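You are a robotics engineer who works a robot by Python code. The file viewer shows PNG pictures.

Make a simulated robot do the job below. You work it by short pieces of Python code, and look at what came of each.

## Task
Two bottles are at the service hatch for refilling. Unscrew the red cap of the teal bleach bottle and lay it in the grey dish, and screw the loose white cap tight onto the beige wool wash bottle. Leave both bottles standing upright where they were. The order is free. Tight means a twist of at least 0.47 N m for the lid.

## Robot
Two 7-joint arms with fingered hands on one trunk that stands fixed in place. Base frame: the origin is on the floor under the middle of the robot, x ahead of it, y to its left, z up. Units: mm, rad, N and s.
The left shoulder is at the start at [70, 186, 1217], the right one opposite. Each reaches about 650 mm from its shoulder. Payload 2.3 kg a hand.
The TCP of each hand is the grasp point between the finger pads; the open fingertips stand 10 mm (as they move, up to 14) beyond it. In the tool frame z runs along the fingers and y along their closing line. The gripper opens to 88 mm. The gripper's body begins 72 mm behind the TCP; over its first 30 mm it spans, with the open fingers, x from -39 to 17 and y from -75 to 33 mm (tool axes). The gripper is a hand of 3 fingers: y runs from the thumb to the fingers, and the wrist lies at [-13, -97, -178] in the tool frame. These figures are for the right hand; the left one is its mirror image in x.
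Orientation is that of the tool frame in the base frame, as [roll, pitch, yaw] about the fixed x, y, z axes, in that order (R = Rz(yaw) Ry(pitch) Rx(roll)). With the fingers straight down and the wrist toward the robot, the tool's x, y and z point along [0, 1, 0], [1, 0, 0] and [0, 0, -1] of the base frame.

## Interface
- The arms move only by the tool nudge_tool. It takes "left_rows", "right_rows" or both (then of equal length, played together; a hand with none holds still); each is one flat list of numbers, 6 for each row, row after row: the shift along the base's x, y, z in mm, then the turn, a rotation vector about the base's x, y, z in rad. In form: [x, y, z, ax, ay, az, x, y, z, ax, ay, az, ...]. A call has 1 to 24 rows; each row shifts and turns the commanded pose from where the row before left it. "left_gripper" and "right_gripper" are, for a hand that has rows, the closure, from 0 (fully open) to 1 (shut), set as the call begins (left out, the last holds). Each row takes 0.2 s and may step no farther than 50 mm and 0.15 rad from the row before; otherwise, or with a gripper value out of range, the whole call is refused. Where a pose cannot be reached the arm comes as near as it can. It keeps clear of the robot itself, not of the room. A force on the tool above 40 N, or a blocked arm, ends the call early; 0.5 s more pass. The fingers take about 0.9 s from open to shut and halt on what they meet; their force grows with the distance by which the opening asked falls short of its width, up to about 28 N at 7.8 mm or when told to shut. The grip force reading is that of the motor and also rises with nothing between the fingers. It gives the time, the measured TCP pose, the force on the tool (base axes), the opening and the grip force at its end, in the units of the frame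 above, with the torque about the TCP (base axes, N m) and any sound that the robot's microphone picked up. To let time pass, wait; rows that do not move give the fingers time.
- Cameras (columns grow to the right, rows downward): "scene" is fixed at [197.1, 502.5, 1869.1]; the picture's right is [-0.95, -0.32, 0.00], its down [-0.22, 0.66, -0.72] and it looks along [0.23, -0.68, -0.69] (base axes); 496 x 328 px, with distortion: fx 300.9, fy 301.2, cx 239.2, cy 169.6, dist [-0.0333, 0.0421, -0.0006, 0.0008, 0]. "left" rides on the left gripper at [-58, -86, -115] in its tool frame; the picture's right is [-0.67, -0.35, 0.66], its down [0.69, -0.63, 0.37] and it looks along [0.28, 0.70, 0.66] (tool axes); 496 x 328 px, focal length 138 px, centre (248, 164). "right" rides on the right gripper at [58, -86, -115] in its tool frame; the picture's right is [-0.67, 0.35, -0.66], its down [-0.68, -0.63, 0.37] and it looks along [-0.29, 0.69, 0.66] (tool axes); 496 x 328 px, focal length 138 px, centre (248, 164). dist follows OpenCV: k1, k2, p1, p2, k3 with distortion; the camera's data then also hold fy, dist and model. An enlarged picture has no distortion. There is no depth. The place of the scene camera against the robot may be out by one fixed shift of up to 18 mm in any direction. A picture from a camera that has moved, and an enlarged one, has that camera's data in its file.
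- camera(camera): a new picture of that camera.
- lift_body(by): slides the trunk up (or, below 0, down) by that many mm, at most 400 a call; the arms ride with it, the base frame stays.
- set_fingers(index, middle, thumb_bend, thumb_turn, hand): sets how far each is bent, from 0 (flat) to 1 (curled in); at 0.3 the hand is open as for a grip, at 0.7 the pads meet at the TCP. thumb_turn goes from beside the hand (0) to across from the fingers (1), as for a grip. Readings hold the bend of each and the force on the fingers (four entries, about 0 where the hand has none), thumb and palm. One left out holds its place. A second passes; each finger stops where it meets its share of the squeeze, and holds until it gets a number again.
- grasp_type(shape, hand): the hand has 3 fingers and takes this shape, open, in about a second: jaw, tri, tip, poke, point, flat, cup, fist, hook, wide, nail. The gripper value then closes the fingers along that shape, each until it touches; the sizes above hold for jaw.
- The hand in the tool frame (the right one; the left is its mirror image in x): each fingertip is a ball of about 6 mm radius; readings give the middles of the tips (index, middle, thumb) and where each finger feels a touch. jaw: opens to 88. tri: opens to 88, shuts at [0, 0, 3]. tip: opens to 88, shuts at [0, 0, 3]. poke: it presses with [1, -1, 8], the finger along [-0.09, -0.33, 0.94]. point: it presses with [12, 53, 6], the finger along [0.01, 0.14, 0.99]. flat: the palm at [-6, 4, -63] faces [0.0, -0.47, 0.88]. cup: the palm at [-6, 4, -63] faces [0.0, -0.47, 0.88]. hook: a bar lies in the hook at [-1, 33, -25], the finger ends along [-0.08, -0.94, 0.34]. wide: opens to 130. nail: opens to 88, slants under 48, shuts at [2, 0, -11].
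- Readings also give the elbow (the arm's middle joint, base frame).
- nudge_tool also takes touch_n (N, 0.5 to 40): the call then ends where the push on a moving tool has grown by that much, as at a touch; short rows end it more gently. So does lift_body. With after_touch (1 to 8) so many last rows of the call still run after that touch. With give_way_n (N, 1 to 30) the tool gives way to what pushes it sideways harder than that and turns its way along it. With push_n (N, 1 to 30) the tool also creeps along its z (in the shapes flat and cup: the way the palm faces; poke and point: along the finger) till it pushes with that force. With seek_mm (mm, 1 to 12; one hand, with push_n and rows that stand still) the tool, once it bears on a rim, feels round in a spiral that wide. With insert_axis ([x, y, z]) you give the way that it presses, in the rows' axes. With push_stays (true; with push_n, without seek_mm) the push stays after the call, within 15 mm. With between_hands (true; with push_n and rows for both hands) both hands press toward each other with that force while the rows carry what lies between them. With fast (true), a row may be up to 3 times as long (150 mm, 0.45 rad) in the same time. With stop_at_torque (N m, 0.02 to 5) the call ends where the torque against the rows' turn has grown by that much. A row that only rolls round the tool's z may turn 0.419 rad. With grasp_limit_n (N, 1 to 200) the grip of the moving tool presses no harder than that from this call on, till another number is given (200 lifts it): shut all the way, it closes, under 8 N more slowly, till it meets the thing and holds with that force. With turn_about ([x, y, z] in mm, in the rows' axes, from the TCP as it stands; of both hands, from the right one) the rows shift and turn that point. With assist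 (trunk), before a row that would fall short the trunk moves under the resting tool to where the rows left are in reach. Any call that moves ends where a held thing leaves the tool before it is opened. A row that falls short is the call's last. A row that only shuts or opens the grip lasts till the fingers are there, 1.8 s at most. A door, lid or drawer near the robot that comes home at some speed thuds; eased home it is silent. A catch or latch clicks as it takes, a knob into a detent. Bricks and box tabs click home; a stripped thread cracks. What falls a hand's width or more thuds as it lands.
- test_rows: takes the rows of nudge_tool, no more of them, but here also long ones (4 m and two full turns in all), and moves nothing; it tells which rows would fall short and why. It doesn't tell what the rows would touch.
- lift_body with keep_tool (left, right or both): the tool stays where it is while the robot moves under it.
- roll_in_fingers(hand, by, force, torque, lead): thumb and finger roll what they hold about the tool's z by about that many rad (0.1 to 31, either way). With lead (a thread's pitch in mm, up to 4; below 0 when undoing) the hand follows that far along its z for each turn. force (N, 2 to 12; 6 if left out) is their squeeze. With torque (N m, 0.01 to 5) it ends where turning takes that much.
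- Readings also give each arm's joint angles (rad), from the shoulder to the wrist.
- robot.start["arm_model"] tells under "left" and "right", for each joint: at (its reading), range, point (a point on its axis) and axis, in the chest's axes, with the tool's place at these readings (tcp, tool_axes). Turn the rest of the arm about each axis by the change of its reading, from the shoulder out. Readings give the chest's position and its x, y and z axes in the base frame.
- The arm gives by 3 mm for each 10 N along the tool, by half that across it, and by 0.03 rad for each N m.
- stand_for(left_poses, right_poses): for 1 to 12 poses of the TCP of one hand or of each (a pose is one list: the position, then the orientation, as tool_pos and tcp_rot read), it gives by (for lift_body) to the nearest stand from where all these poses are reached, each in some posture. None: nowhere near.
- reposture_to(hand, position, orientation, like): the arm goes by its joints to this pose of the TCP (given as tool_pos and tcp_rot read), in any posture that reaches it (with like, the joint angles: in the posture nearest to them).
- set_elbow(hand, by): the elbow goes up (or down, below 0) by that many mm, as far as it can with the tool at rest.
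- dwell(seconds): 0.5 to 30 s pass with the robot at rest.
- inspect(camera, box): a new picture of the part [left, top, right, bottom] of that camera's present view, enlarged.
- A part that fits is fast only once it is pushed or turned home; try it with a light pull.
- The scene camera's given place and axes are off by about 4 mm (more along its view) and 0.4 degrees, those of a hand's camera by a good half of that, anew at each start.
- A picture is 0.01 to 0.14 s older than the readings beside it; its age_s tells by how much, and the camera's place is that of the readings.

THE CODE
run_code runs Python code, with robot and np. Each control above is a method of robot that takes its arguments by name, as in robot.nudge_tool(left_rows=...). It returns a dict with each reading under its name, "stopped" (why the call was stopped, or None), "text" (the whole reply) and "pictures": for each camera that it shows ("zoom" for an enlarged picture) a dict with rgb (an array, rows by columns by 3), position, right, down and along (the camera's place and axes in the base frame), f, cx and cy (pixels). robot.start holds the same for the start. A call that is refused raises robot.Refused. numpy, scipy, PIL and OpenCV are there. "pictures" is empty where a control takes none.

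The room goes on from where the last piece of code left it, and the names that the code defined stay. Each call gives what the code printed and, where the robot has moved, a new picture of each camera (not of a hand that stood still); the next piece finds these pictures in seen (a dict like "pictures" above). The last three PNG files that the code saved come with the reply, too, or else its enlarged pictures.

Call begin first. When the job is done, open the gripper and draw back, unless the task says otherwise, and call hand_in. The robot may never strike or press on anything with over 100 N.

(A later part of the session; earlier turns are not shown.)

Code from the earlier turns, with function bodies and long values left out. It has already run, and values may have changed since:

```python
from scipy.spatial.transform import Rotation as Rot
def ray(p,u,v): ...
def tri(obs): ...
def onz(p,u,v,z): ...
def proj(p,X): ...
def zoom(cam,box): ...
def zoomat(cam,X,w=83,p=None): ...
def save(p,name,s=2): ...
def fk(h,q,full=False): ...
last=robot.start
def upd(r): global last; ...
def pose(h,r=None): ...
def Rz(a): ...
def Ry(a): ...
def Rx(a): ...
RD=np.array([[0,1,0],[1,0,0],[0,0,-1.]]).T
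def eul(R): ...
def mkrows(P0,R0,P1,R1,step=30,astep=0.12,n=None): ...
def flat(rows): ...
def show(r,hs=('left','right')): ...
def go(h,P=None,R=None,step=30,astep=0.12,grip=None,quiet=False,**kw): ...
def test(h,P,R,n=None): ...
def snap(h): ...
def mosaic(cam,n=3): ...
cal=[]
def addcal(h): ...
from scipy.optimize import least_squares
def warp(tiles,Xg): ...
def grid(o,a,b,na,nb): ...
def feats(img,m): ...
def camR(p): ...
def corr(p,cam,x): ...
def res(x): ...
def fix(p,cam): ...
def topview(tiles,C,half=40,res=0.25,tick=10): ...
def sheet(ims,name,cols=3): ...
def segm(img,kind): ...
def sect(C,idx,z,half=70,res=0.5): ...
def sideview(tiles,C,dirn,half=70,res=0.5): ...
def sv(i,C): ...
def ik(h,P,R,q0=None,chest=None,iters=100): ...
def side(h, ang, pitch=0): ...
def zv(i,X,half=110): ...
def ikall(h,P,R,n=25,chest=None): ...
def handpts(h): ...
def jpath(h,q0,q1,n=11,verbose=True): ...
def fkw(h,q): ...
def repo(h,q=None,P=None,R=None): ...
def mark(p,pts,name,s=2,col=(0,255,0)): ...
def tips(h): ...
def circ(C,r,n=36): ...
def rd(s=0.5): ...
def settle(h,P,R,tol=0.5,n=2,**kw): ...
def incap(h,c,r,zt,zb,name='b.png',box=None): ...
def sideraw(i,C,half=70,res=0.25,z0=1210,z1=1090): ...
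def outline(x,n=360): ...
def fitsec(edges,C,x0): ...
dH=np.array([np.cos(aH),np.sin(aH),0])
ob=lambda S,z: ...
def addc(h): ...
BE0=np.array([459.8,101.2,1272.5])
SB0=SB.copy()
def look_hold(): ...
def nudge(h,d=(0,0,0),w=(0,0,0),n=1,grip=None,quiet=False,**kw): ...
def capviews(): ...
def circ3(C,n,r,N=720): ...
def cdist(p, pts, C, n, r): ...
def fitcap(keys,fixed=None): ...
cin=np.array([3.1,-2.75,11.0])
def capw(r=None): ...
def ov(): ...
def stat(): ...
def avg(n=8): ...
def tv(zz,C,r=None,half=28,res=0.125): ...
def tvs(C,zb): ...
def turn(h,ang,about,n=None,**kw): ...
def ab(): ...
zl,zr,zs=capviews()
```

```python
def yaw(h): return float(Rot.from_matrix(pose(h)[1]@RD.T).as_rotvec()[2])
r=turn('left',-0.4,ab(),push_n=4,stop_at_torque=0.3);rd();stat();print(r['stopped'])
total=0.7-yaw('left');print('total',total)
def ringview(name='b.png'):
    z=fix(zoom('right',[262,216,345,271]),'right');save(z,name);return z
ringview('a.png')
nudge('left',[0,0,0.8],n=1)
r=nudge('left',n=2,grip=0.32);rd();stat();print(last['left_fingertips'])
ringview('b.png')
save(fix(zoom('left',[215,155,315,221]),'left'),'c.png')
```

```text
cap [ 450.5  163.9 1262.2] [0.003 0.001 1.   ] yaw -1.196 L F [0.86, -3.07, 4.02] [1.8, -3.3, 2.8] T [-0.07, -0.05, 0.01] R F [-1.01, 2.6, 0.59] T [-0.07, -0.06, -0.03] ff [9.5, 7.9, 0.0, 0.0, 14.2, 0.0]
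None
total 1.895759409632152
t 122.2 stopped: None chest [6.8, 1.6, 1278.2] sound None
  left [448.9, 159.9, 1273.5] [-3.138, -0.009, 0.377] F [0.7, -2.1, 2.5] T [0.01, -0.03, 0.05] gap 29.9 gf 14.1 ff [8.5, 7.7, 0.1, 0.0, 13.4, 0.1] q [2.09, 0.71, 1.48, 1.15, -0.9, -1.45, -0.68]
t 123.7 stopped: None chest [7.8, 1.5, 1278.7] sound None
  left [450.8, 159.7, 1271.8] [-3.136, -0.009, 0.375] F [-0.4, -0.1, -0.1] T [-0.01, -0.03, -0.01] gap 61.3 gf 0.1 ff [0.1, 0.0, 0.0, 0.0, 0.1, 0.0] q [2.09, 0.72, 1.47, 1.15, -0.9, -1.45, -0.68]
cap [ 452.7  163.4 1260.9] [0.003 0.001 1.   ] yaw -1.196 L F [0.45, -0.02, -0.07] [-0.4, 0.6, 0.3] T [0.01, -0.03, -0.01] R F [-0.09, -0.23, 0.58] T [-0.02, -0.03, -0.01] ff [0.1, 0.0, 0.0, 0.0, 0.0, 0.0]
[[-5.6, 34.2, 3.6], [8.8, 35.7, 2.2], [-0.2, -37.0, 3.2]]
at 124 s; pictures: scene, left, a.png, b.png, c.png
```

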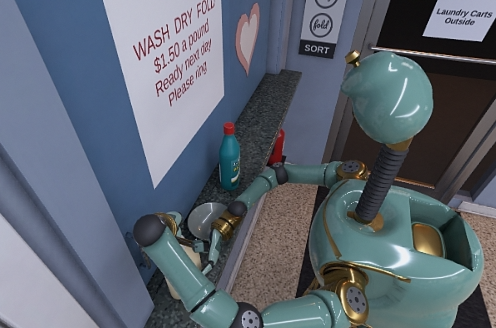

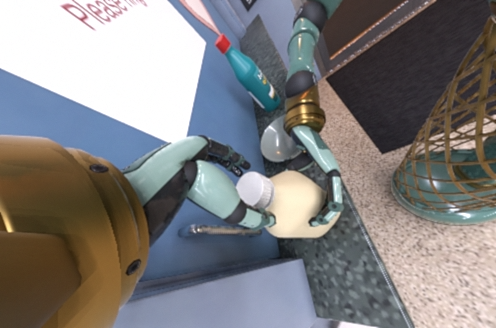

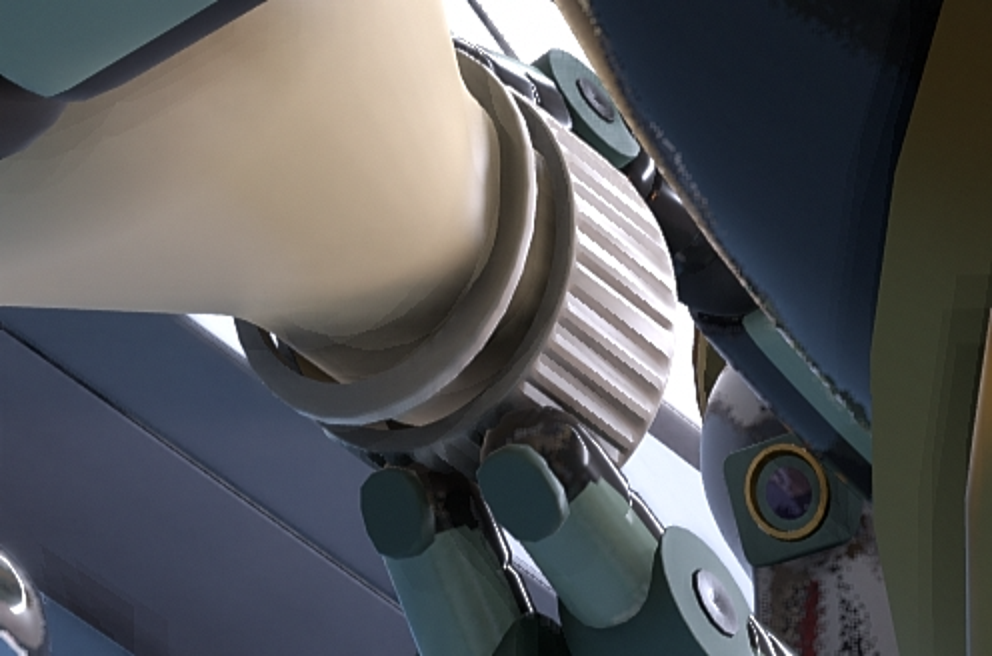

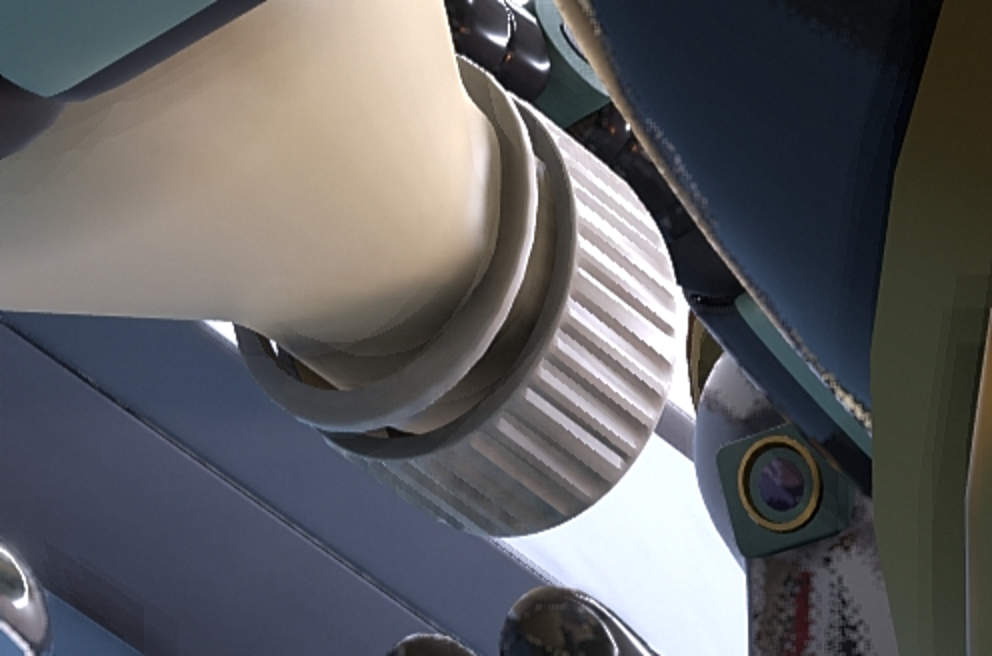

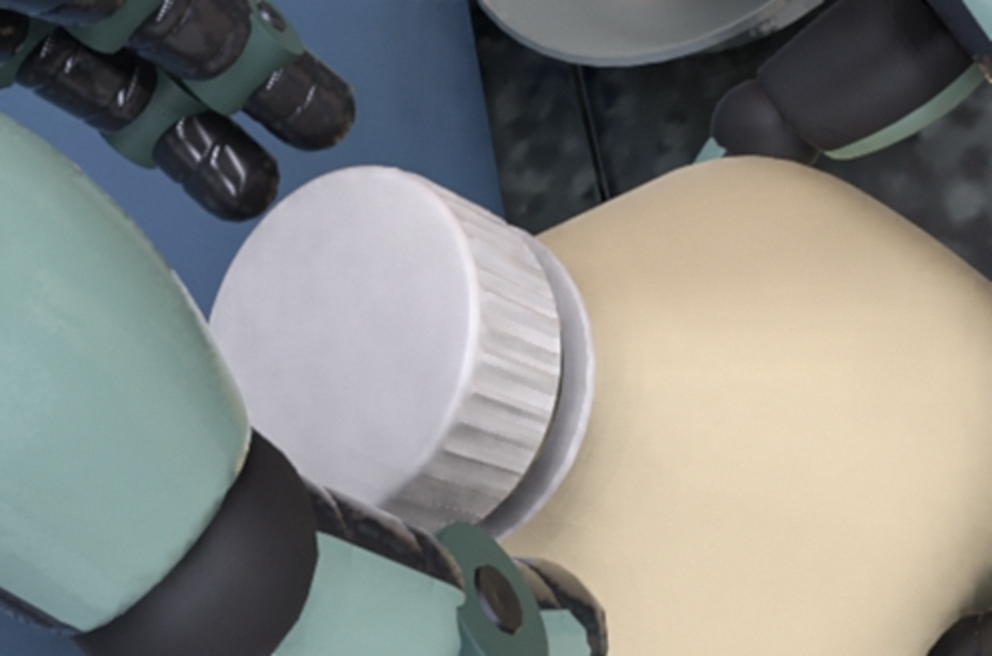

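```python
AX=np.array([451.0,163.5])
def swing(h,axis,z,yaw1,c=(1.2,0),**kw):
    P0,R0=pose(h);y0=yaw(h);n=max(2,int(np.ceil(abs(yaw1-y0)/0.12)))
    cc=np.array([c[0],c[1],0]);rows=[];Pp,Rp=P0,R0
    A0=P0+R0@cc;A1=np.r_[axis,z];tilt=Rot.from_matrix(R0@(Rz(y0)@RD).T).as_rotvec()
    for i in range(1,n+1):
        t=i/n;R=Rot.from_rotvec(tilt*(1-t)).as_matrix()@Rz(y0+(yaw1-y0)*t)@RD;P=A0+(A1-A0)*t-R@cc
        rows+=mkrows(Pp,Rp,P,R,n=1);Pp,Rp=P,R
    r=upd(robot.nudge_tool(**{h+'_rows':flat(rows)},**kw))
    if r['stopped']:show(r,(h,))
    return r
def touchc(h,rad):
    T=np.array(last[h+'_touch'],float)
    s=least_squares(lambda x:np.linalg.norm(T[:,:2]-x,axis=1)-rad,[0,0]);return s.x
r=swing('left',AX,1272.8,0.9);rd();show(last,('left',))
r=nudge('left',n=5,grip=1.0,grasp_limit_n=16);rd();print(last['left_touch'],touchc('left',19.3))
cin[:2]=touchc('left',19.3);stat()
save(fix(zoom('left',[215,155,315,221]),'left'),'c.png');ringview()
```

```text
t 128.6 stopped: None chest [6.3, 0.6, 1277.9] sound None
  left [450.5, 164.1, 1273.0] [-3.135, -0.001, 2.471] F [-0.1, 0.2, -0.3] T [0.0, 0.01, 0.0] gap 61.4 gf 0.1 ff [0.1, 0.0, 0.0, 0.0, 0.0, 0.1] q [2.47, 0.32, 0.98, 1.43, -1.35, -1.63, 1.72]
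t 130.7 stopped: None chest [6.6, 0.6, 1277.9] sound None
  left [450.6, 164.2, 1272.8] [-3.135, -0.001, 2.471] F [0.3, 0.8, -0.5] T [0.01, 0.0, 0.01] gap 31.7 gf 11.0 ff [6.7, 3.6, 0.0, 0.0, 9.9, 0.0] q [2.47, 0.32, 0.98, 1.44, -1.35, -1.63, 1.72]
[[-4.7, 18.5, 3.3], [7.6, 16.0, 3.3], [0.3, -20.7, 2.6]] [-1.624 -1.007]
cap [ 451.2  162.4 1261.8] [-0.008  0.007  1.   ] yaw 0.9 L F [0.27, 0.36, 0.11] [1.2, 0.4, 0.5] T [-0.01, 0.0, 0.01] R F [-0.73, -0.1, 0.05] T [0.0, 0.03, 0.01] ff [6.7, 3.5, 0.0, 0.0, 9.7, 0.0]
at 131 s; pictures: scene, left, c.png, b.png
```

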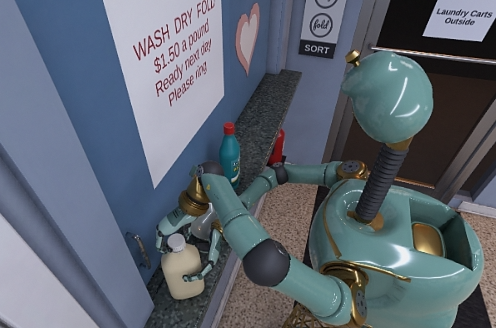

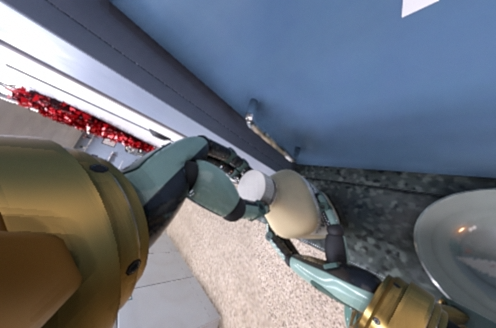

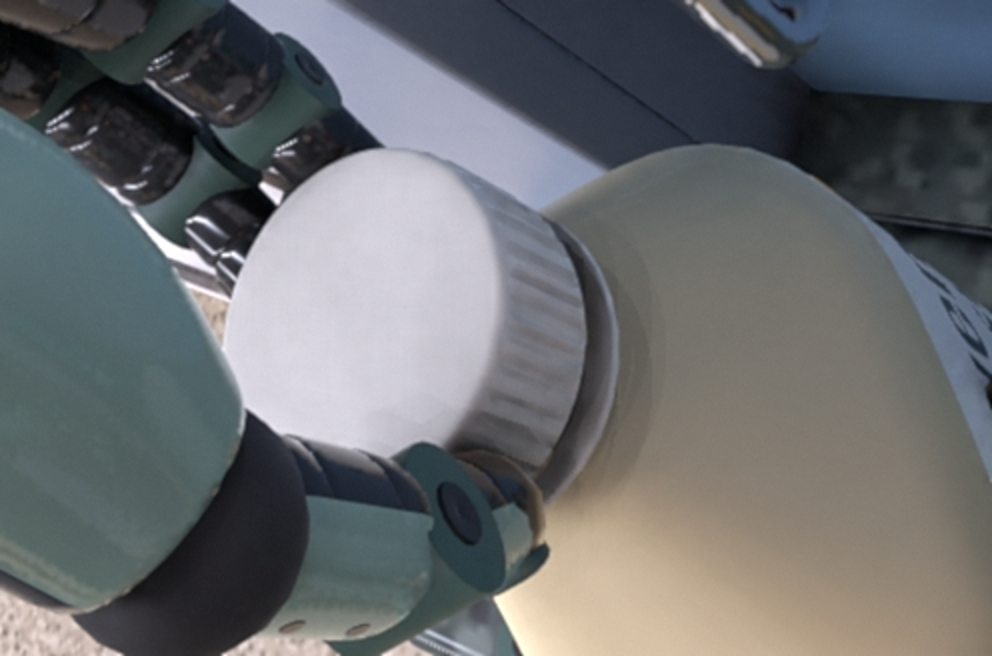

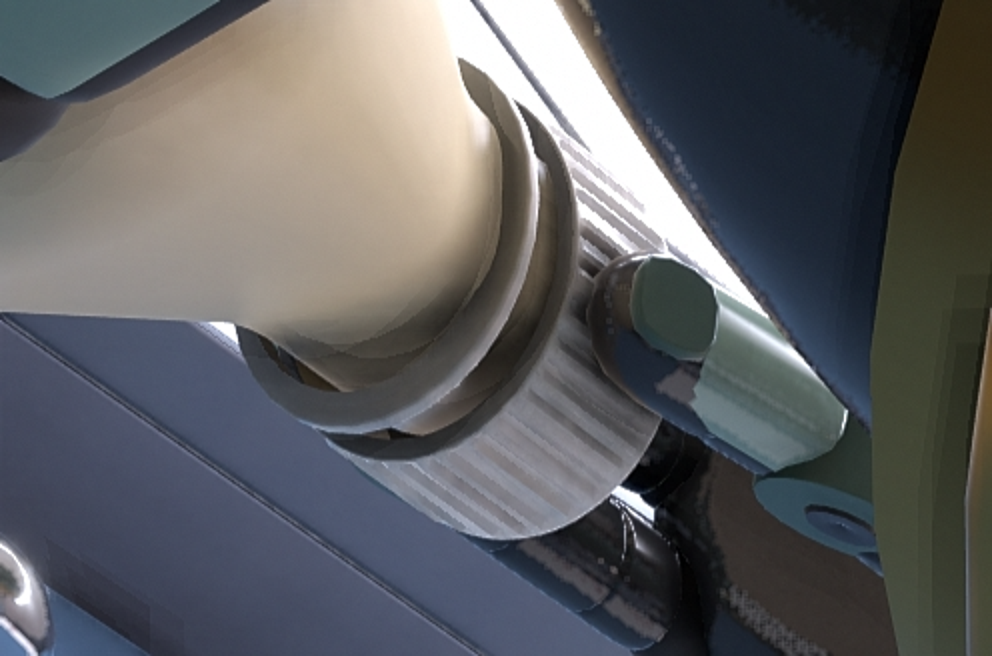

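```python
cin[:2]=[0.3,-0.3]
def stroke(tq=0.25,y_end=-1.15,push=4,chunk=0.52):
    y0=yaw('left');r=None
    while yaw('left')>y_end+0.1:
        a=max(-chunk,y_end-yaw('left'))
        r=turn('left',a,ab(),push_n=push,stop_at_torque=tq)
        c,_=capw();print('yaw %.2f'%yaw('left'),'cap',c.round(1),'F',r['left_wrist_force'],'T',r['left_ft_torque'],'RT',r['right_ft_torque'],'ff',r['left_finger forces'][:5])
        if r['stopped'] or np.linalg.norm(r['left_wrist_force'][:2])>7 or r['left_ft_torque'][2]>tq:break
    return y0-yaw('left'),r
d,r=stroke();total+=d;print(total,r['stopped']);ringview()
```

```text
yaw 0.38 cap [ 450.3  162.1 1260.9] F [2.3, 1.4, 2.3] T [0.02, 0.03, 0.05] RT [-0.01, 0.04, -0.05] ff [11.3, 6.1, 0.0, 0.0, 14.3]
yaw -0.14 cap [ 451.3  162.1 1259.5] F [2.5, 0.5, 2.3] T [0.03, 0.01, 0.04] RT [0.0, 0.01, -0.03] ff [10.6, 6.6, 0.1, 0.0, 14.3]
yaw -0.66 cap [ 451.4  162.1 1259.1] F [1.8, -0.2, 3.1] T [-0.01, -0.04, 0.09] RT [0.0, -0.02, -0.06] ff [9.8, 5.9, 0.0, 0.1, 13.9]
yaw -1.14 cap [ 450.6  162.1 1260.6] F [2.1, -0.1, 4.1] T [-0.08, -0.04, 0.06] RT [-0.03, 0.0, -0.01] ff [11.1, 5.8, 0.1, 0.1, 15.3]
3.939767364912285 None
at 139 s; pictures: scene, left, b.png
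```

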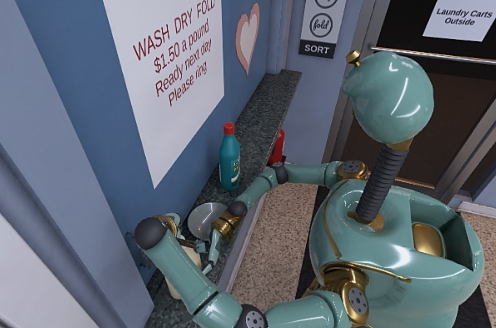

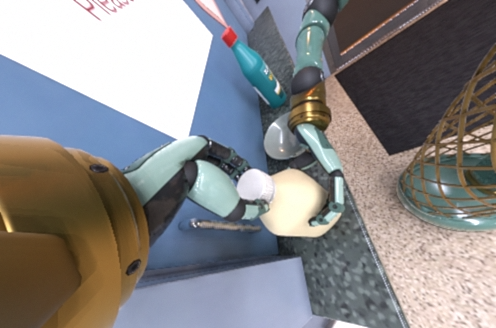

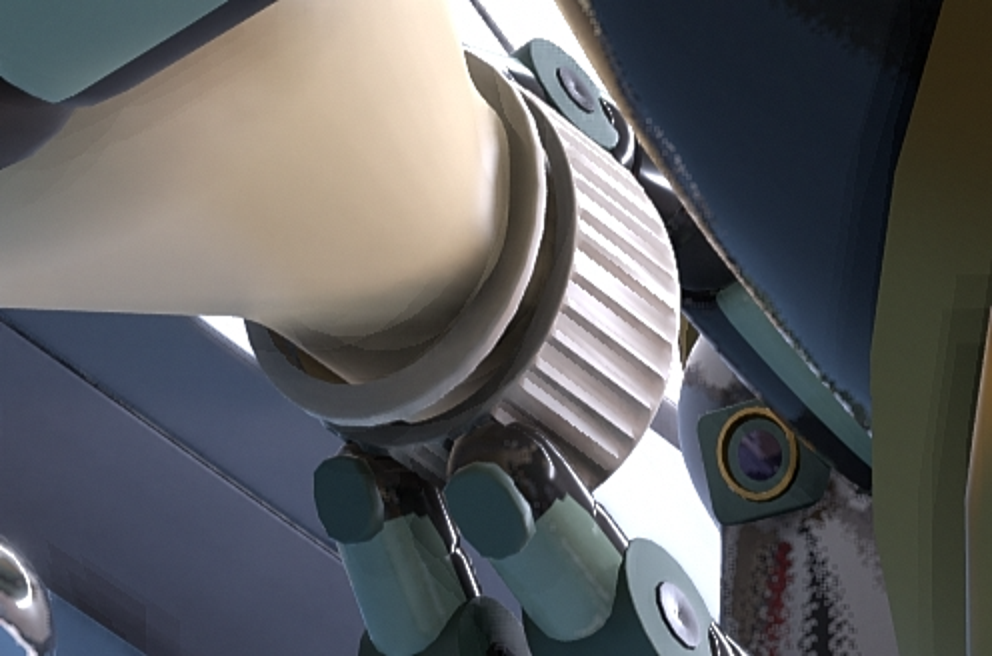

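```python
def regrip(z,y1=0.9,lim=20):
    nudge('left',[0,0,0.8],n=1,quiet=True)
    nudge('left',n=2,grip=0.32,quiet=True);rd()
    r=swing('left',AX,z,y1,c=(1.0,0));rd()
    r=nudge('left',n=6,grip=1.0,grasp_limit_n=lim,quiet=True);rd(1);show(last,('left',));print(last['left_touch'])
AX=np.array([451.0,162.9]);cin[:2]=[0.8,-0.3]
regrip(1271.5)
d,r=stroke();total+=d;print(total,r['stopped']);ringview()
```

```text
t 150.1 stopped: None chest [6.4, 0.6, 1279.9] sound None
  left [453.0, 161.1, 1272.7] [-3.14, 0.006, 2.469] F [-0.1, 0.4, 0.1] T [0.0, -0.04, -0.01] gap 30.6 gf 19.4 ff [11.6, 6.9, 0.0, 0.0, 18.5, 0.0] q [2.55, 0.25, 0.83, 1.44, -1.24, -1.52, 1.7]
[[-3.9, 19.2, 3.6], [9.5, 19.3, 3.1], [-0.2, -19.2, 1.5]]
yaw 0.39 cap [ 451.1  161.9 1259.6] F [2.5, 0.6, 2.6] T [-0.01, 0.01, 0.2] RT [0.01, 0.03, -0.21] ff [12.9, 7.1, 0.0, 0.0, 19.8]
t 153.9 stopped: stopped in row 5 (left hand): the torque grew by the amount asked; the commanded pose is now the measured one chest [4.7, 0.8, 1278.5] sound None
  left [451.5, 160.6, 1271.7] [3.139, 0.004, 1.714] F [3.7, -1.5, 1.9] T [0.04, -0.05, 0.47] gap 30.0 gf 20.1 ff [12.9, 8.6, 0.1, 0.0, 20.5, 0.1] q [2.59, 0.58, 0.89, 1.68, -1.33, -1.16, 1.06]
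yaw 0.14 cap [ 451.1  161.3 1260.7] F [3.7, -1.5, 1.9] T [0.04, -0.05, 0.47] RT [-0.03, 0.0, -0.46] ff [12.9, 8.6, 0.1, 0.0, 20.5]
4.694754708646744 stopped in row 5 (left hand): the torque grew by the amount asked; the commanded pose is now the measured one
at 154 s; pictures: scene, right, left, b.png
```

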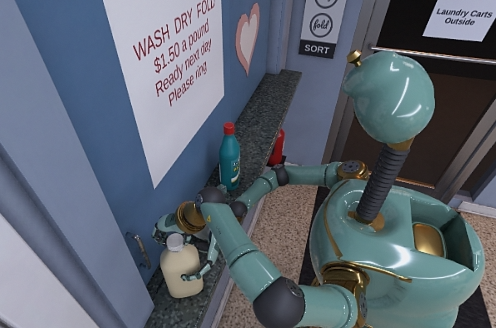

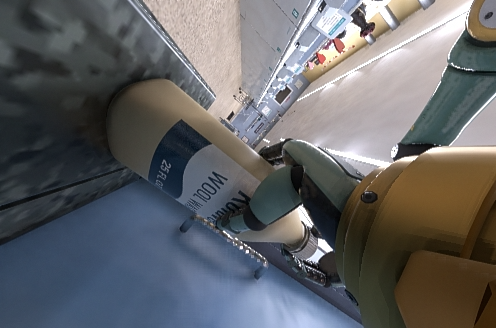

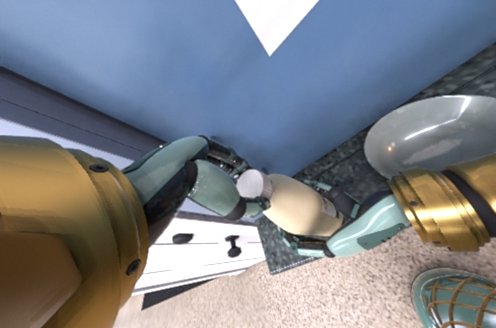

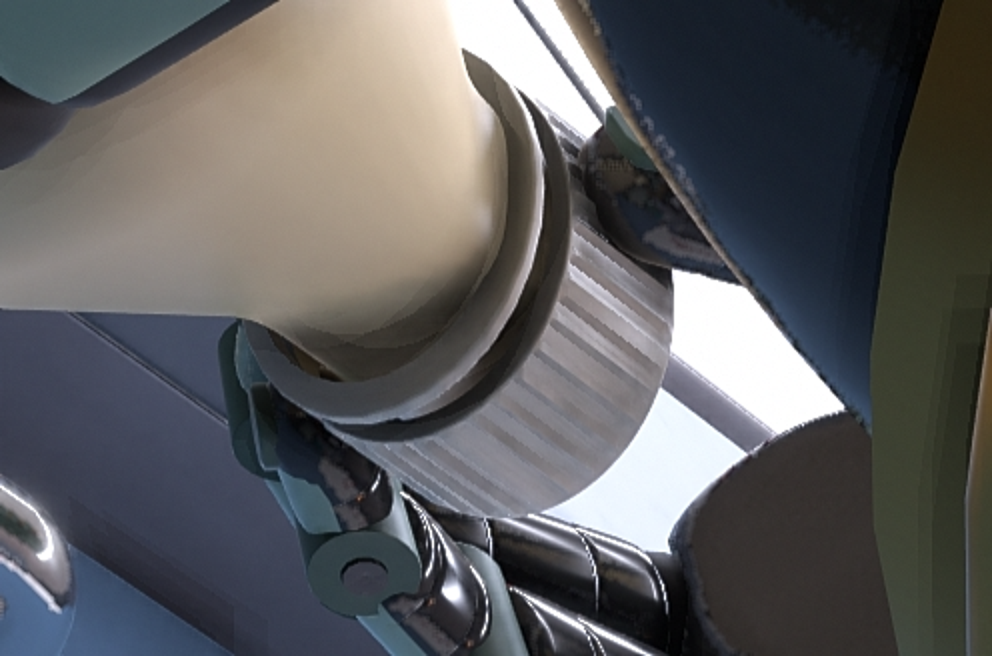

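```python
def tq(n=4):
    A=[]
    for _ in range(n):
        r=rd(0.5);A.append([r['left_ft_torque'][2],r['right_ft_torque'][2]])
    return np.mean(A,0).round(3)
nudge('left',n=4,grip=1.0,grasp_limit_n=28);print(tq())
for k in range(8):
    r=turn('left',-0.04,ab(),n=2,stop_at_torque=0.15)
    t=tq(3);print('yaw %.3f'%yaw('left'),t,last['left_mean force'],last['left_finger forces'],r['stopped'],[k for k in r if 'sound' in k or 'micro' in k])
    if t[0]>0.61 or r['stopped']:break
print(r['text']);ringview();save(fix(zoom('left',[215,155,315,221]),'left'),'c.png')
```

```text
t 154.9 stopped: None chest [4.5, 1.0, 1278.5] sound None
  left [451.2, 160.5, 1271.8] [3.137, 0.004, 1.716] F [2.8, -1.4, 2.1] T [0.03, -0.06, 0.49] gap 29.3 gf 27.6 ff [18.3, 12.5, 0.0, 0.0, 29.1, 0.1] q [2.59, 0.58, 0.89, 1.68, -1.33, -1.16, 1.06]
[ 0.495 -0.495]
yaw 0.102 [ 0.49  -0.447] [3.82, -1.4, 1.54] [20.3, 10.6, 0.0, 0.0, 24.9, 0.1] None []
yaw 0.060 [ 0.51  -0.487] [3.86, -0.65, 1.61] [20.4, 11.0, 0.0, 0.1, 24.9, 0.1] None []
yaw 0.025 [ 0.553 -0.527] [3.3, -0.88, 1.49] [20.5, 11.2, 0.0, 0.1, 25.2, 0.1] None []
yaw -0.010 [ 0.59 -0.53] [3.61, -1.12, 1.87] [20.9, 11.3, 0.2, 0.0, 25.2, 0.0] None []
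yaw -0.053 [ 0.63  -0.557] [3.68, -1.78, 1.86] [21.2, 11.2, 0.1, 0.1, 25.2, 0.1] None []
time: 166.6
left_tool_pos: [452.5, 161.7, 1271.5]
left_tcp_rot: [3.136, -0.001, 1.521]
left_wrist_force: [2.1, -1.7, 1.4]
left_ft_torque: [-0.01, -0.08, 0.65]
left_finger_gap: 28.6
left_grasp_force: 28.4
left_shape: jaw
left_bend: [0.54, 0.56, 0.55, 1.0]
left_finger forces: [21.2, 11.5, 0.0, 0.0, 25.5, 0.1]
left_fingertips: [[-3.8, 23.7, 2.5], [9.6, 21.4, 2.6], [0.2, -21.5, 1.6]]
left_touch: [[-3.6, 21.0, 3.0], [8.4, 18.0, 2.6], [-0.4, -17.7, 1.9]]
left_joint angles: [2.566, 0.654, 0.922, 1.676, -1.302, -1.1, 0.826]
left_elbow: [186.4, 310.7, 1433.1]
right_tool_pos: [451.9, 155.8, 1164.6]
right_tcp_rot: [-3.109, 1.422, -2.493]
right_wrist_force: [-4.8, 1.7, 1.5]
right_ft_torque: [-0.08, -0.02, -0.61]
right_finger_gap: 57.1
right_grasp_force: 28.2
right_shape: jaw
right_bend: [0.42, 0.41, 0.5, 0.99]
right_finger forces: [21.3, 10.0, 0.0, 0.0, 27.5, 0.1]
right_fingertips: [[5.4, 36.9, 3.3], [-8.9, 38.0, 3.4], [-0.4, -36.8, 2.3]]
right_touch: [[5.5, 34.8, 2.7], [-9.4, 35.4, 2.2], [0.5, -34.2, 2.2]]
right_joint angles: [1.147, 0.244, 1.801, 1.595, 1.115, 0.241, 1.696]
right_elbow: [279.2, -219.9, 1189.5]
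left joints allow a turn about the tool's z of: [1.571, -1.745]
trunk travel left (down, up): [-836.0, 4.0]
chest position: [5.3, 1.8, 1278.7]
chest axes: [[1.0, 0.0, -0.0038], [0.0, 1.0, -0.0012], [0.0038, 0.0012, 1.0]]
at 168 s; pictures: scene, left, b.png, c.png
```

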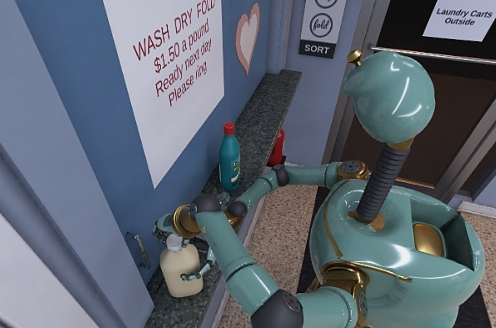

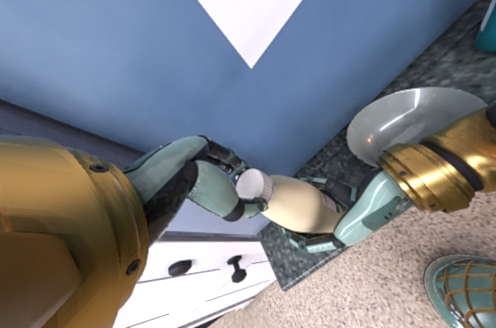

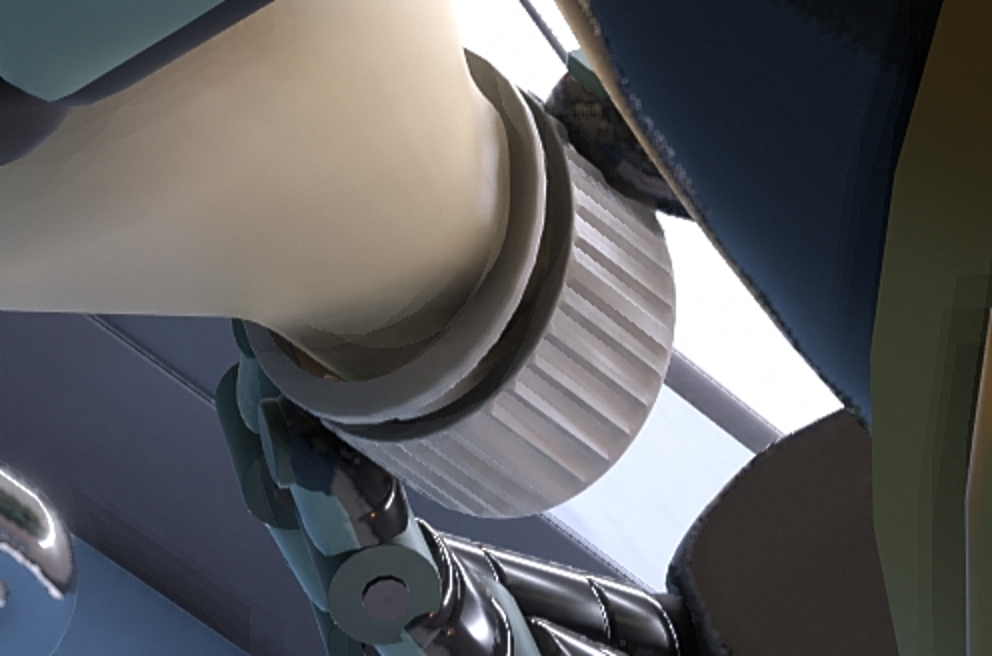

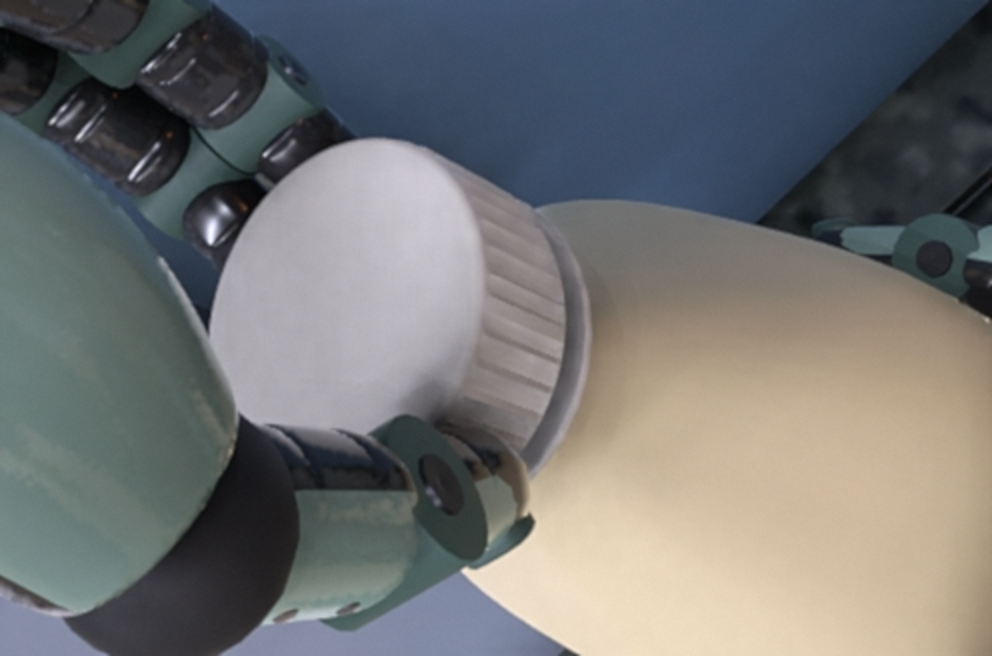

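```python
r=turn('left',-0.035,ab(),n=2,stop_at_torque=0.12);print(tq(5),r['stopped'],[l for l in r['text'].split('\n') if not l.startswith(('left','right','chest','trunk','time'))])
za=ringview('a.png')
r=nudge('left',n=3,grip=0.3);rd();show(last)
zb=ringview('b.png')
nudge('left',[0,0,45],n=4)
go('left',[375,235,1345],Rz(0)@RD,step=20);rd()
iL=addc('left');iS=addc('scene')
sheet([topview(cal[i]['ft'],[451,163,1275.5],half=40,res=0.2) for i in (iL,iS)],'c.png',2)
```

```text
[ 0.648 -0.608] None []
t 173.9 stopped: None chest [6.9, 1.2, 1278.0] sound None
  left [455.2, 160.7, 1271.3] [3.136, 0.01, 1.5] F [0.1, 0.5, 0.4] T [-0.01, -0.02, -0.01] gap 63.1 gf 0.1 ff [0.0, 0.0, 0.0, 0.1, 0.1, 0.1] q [2.57, 0.67, 0.92, 1.68, -1.29, -1.09, 0.8]
t 174.4 stopped: None chest [6.8, 1.1, 1278.0] sound None
  left [455.1, 160.7, 1271.3] [3.136, 0.01, 1.5] F [0.1, 0.2, -0.4] T [-0.02, 0.0, -0.01] gap 63.1 gf 0.0 ff [0.0, 0.0, 0.0, 0.1, 0.0, 0.0] q [2.57, 0.67, 0.92, 1.68, -1.29, -1.09, 0.8]
  right [449.8, 156.3, 1166.4] [-3.109, 1.421, -2.474] F [1.8, -0.7, 2.2] T [-0.02, 0.0, 0.01] gap 57.0 gf 28.2 ff [18.0, 9.4, 0.0, 0.0, 28.1, 0.0] q [1.17, 0.25, 1.77, 1.6, 1.16, 0.22, 1.68]
t 176.4 stopped: None chest [6.7, 1.2, 1278.0] sound None
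  left [455.3, 161.6, 1315.0] [3.141, 0.002, 1.466] F [0.0, -0.5, 0.3] T [0.02, 0.03, -0.02] gap 63.1 gf 0.2 ff [0.1, 0.1, 0.1, 0.1, 0.0, 0.0] q [2.6, 0.62, 0.98, 1.5, -1.17, -1.2, 0.63]
t 178.0 stopped: None chest [6.6, 3.2, 1278.8] sound None
  left [371.7, 233.3, 1345.6] [3.137, 0.005, 1.57] F [0.0, 0.4, -0.6] T [-0.02, 0.01, 0.01] gap 63.1 gf 0.0 ff [0.1, 0.0, 0.0, 0.1, 0.0, 0.0] q [2.81, 0.96, 1.1, 1.73, -1.24, -1.54, 0.69]
at 178 s; pictures: scene, left, a.png, b.png, c.png
```

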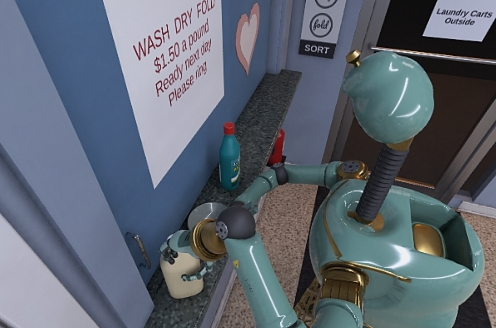

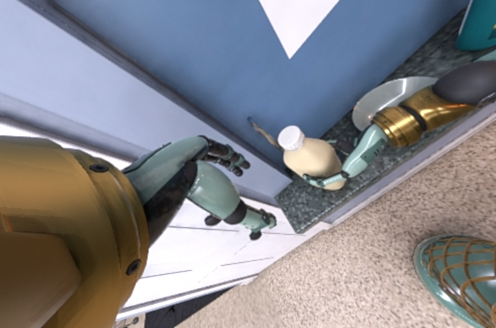

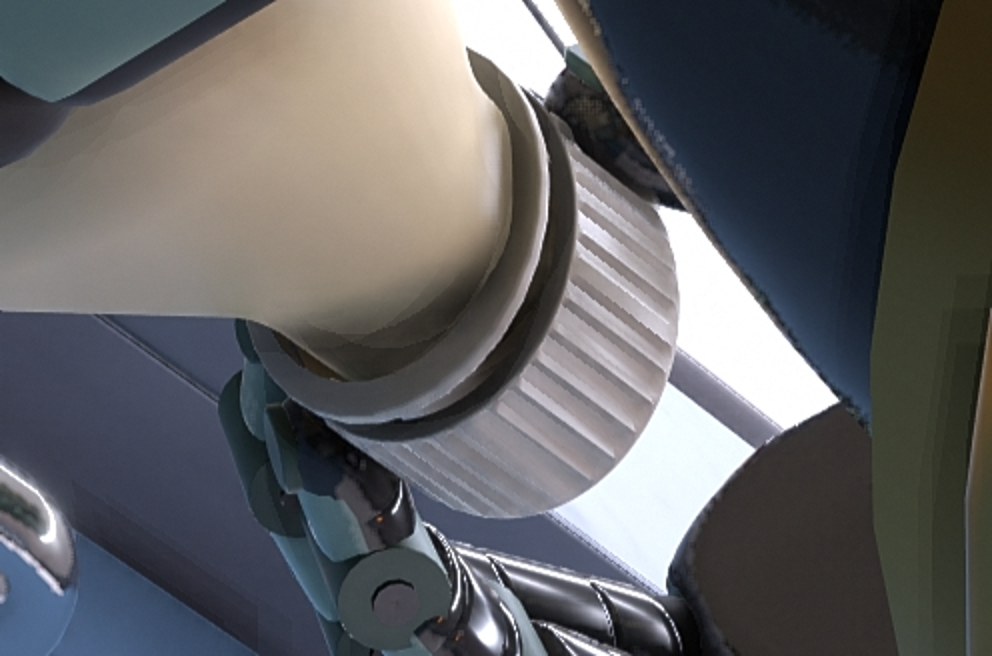

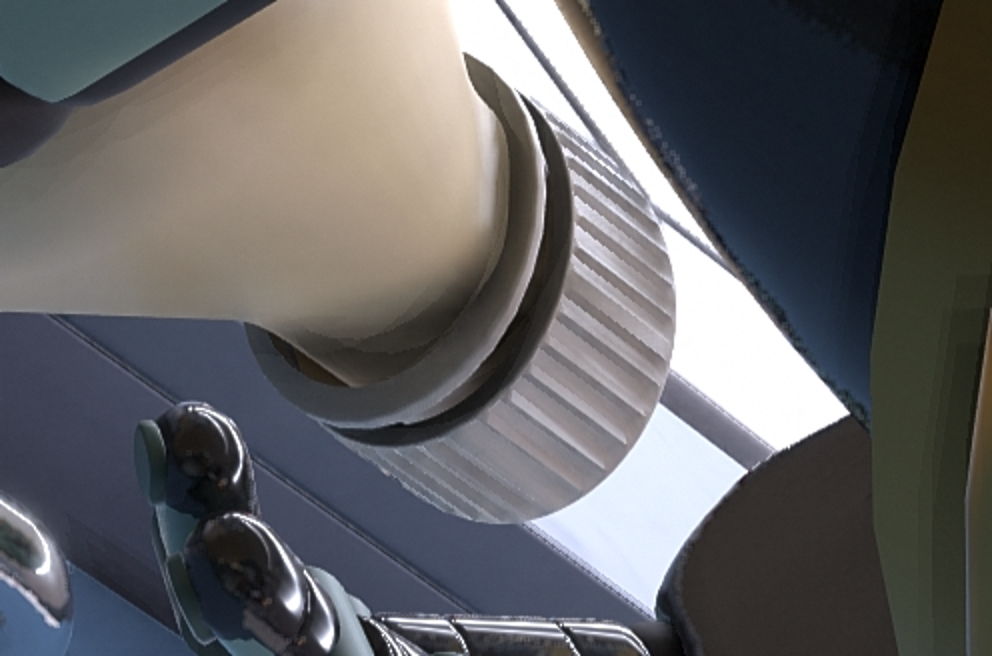

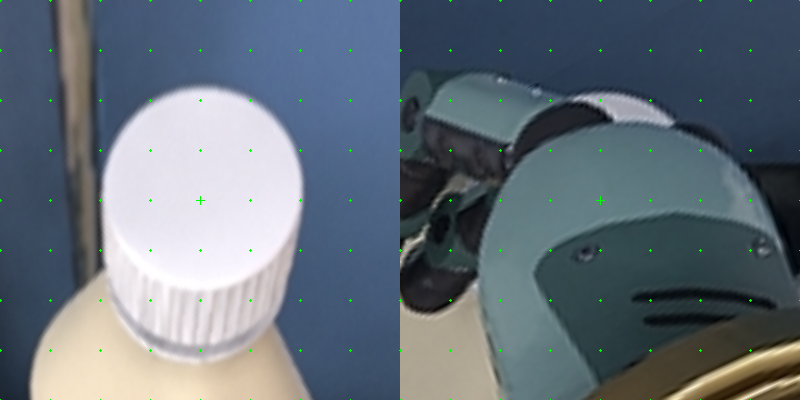

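```python
r=nudge('right',[0,0,5],n=3);rd(1);show(last,('right',));print(last['right_mean force'])
r=nudge('right',[1.4,-34.8,0],n=7,touch_n=4);rd(1);print(last['right_mean force'])
r=nudge('right',[0,0,-8],n=10,touch_n=2.5);rd(1);show(last,('right',));print(last['right_mean force'])
iL=addc('left')
sheet([topview(cal[i]['ft'],[454.2,127.6,1275.5],half=40,res=0.2) for i in (iL,)],'c.png',1)
SB=SB0.copy();SB[:2]+=np.array([454.2,127.6])-BE0[:2]
z=fix(zoom('right',[90,60,350,290]),'right');_=mark(z,np.vstack([ob(SB,1165),ob(SB,1050)]),'b.png')
```

```text
t 179.3 stopped: None chest [5.6, 2.0, 1278.4] sound None
  right [449.0, 157.3, 1169.8] [-3.109, 1.419, -2.476] F [0.3, 0.9, -2.7] T [-0.03, 0.01, 0.01] gap 57.0 gf 27.9 ff [18.1, 8.8, 0.1, 0.0, 26.7, 0.0] q [1.18, 0.26, 1.78, 1.61, 1.16, 0.23, 1.69]
t 180.3 stopped: None chest [5.5, 1.9, 1278.4] sound None
  right [449.1, 157.2, 1169.8] [-3.131, 1.42, -2.497] F [-0.3, -0.6, -3.2] T [-0.02, 0.0, -0.02] gap 57.0 gf 27.9 ff [18.0, 9.2, 0.0, 0.0, 27.0, 0.0] q [1.18, 0.26, 1.78, 1.61, 1.16, 0.23, 1.69]
[-0.06, 0.13, -2.77]
t 182.9 stopped: None chest [6.7, 2.2, 1278.5] sound None
  right [450.6, 123.9, 1171.0] [-3.117, 1.42, -2.484] F [-2.0, 0.7, -3.3] T [-0.03, 0.03, 0.02] gap 57.0 gf 28.0 ff [18.1, 10.5, 0.0, 0.0, 28.0, 0.0] q [1.25, 0.41, 1.68, 1.7, 1.34, 0.14, 1.6]
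[0.33, 0.02, -2.77]
t 186.3 stopped: stopped in row 10 (right hand): the force on the tool changed by as much as was asked; the commanded pose now lies on the row's line, as far along as the tool got chest [5.4, 3.2, 1277.2] sound None
  right [449.8, 122.8, 1165.6] [-3.134, 1.418, -2.5] F [0.1, -0.7, -0.3] T [0.01, 0.05, 0.01] gap 57.0 gf 27.8 ff [18.0, 10.2, 0.0, 0.0, 28.2, 0.0] q [1.25, 0.41, 1.66, 1.7, 1.36, 0.12, 1.58]
t 187.3 stopped: None chest [5.9, 2.9, 1277.2] sound None
  right [449.8, 122.9, 1165.6] [-3.132, 1.421, -2.498] F [0.2, -0.1, -0.9] T [0.02, 0.04, -0.02] gap 57.0 gf 27.6 ff [18.1, 10.2, 0.0, 0.0, 28.2, 0.0] q [1.25, 0.41, 1.67, 1.7, 1.35, 0.12, 1.58]
[-0.35, -0.24, -0.5]
at 187 s; pictures: scene, right, c.png, b.png
```

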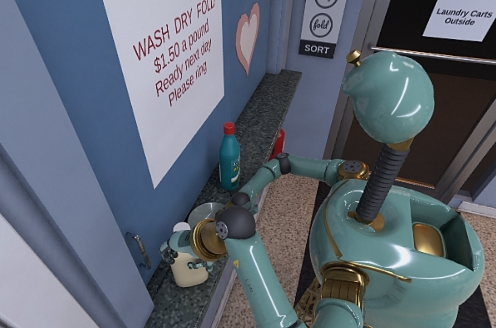

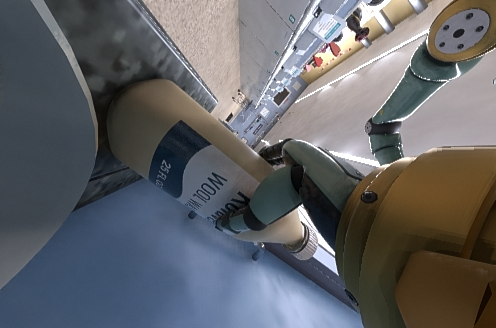

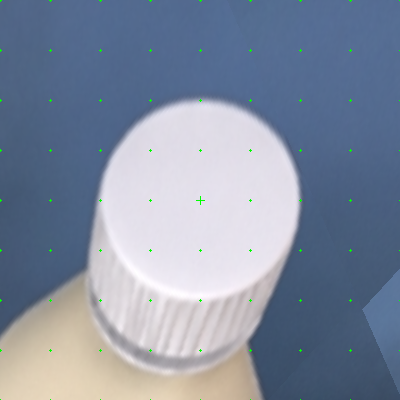

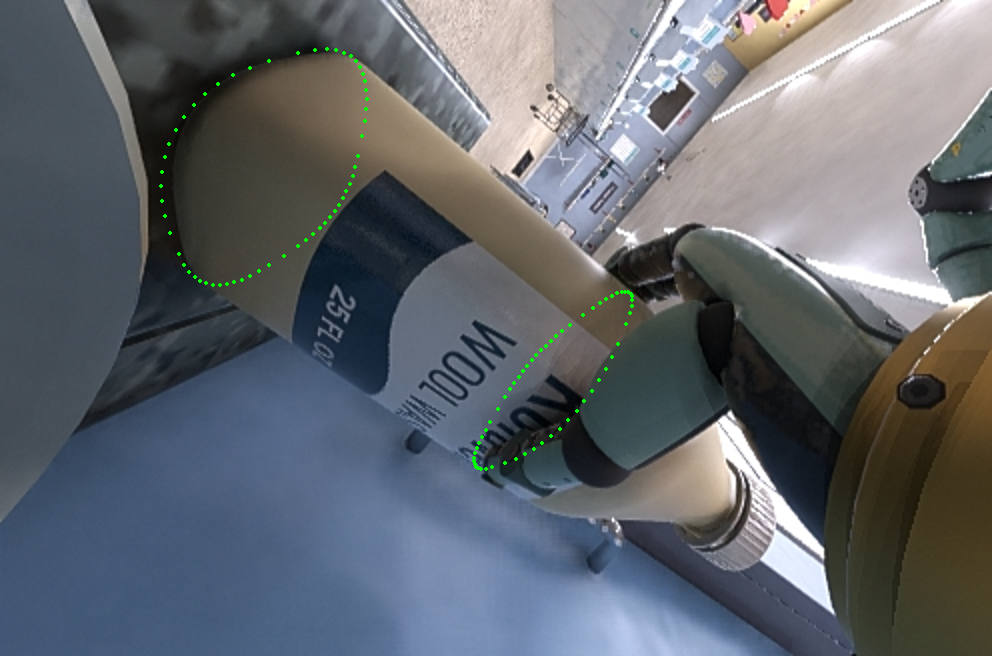

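```python
nudge('right',n=4,grasp_limit_n=6,grip=1.0)
nudge('right',n=3,grip=0.0);rd()
print(last['right_fingertips'])
r=nudge('right',-35*dH,n=6,touch_n=2);rd()
if not r['stopped']: r=nudge('right',-65*dH,n=6);rd()
iL=addc('left');iS=addc('scene')
sheet([topview(cal[i]['ft'],[454.2,127.6,1275.5],half=40,res=0.2) for i in (iL,iS)],'c.png',2)
G=grid([600,350,1044],[0,-0.8,0],[-0.8,0,0],1000,300)
sheet([warp(cal[i]['ft'],G)[0] for i in (4,iL,iS)],'a.png',1)
z=fix(zoom('right',[90,60,350,290]),'right');_=mark(z,np.vstack([ob(SB,1165),ob(SB,1050)]),'b.png')
```

```text
t 188.6 stopped: None chest [6.9, 1.8, 1278.2] sound None
  right [449.8, 123.1, 1165.7] [-3.132, 1.421, -2.498] F [0.1, -0.2, -0.6] T [0.02, 0.03, 0.01] gap 61.5 gf 6.9 ff [5.0, 3.0, 0.0, 0.1, 7.5, 0.0] q [1.25, 0.41, 1.66, 1.7, 1.35, 0.12, 1.58]
t 190.9 stopped: None chest [6.7, 1.6, 1278.3] sound None
  right [450.9, 123.8, 1165.2] [-3.12, 1.421, -2.487] F [-0.3, 0.8, 0.1] T [-0.01, 0.03, -0.01] gap 88.3 gf 0.2 ff [0.2, 0.1, 0.0, 0.0, 0.0, 0.1] q [1.27, 0.41, 1.65, 1.69, 1.38, 0.11, 1.56]
[[5.7, 50.2, 1.7], [-9.8, 49.7, 2.1], [0.1, -51.0, 0.9]]
t 193.8 stopped: None chest [6.4, 1.3, 1278.3] sound None
  right [423.2, 103.3, 1164.7] [-3.12, 1.421, -2.487] F [-0.3, 0.2, 0.2] T [0.0, -0.01, -0.03] gap 88.3 gf 0.0 ff [0.1, 0.1, 0.0, 0.0, 0.0, 0.0] q [1.08, 0.51, 1.84, 1.9, 1.09, 0.26, 1.73]
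t 196.1 stopped: None chest [4.9, 2.4, 1278.9] sound None
  right [370.3, 63.3, 1165.1] [-3.12, 1.421, -2.487] F [-0.2, -0.2, -0.5] T [0.02, 0.02, 0.0] gap 88.3 gf 0.1 ff [0.0, 0.1, 0.0, 0.1, 0.0, 0.1] q [0.87, 0.7, 1.99, 2.23, 0.89, 0.38, 1.87]
at 197 s; pictures: scene, right, c.png, a.png, b.png
```

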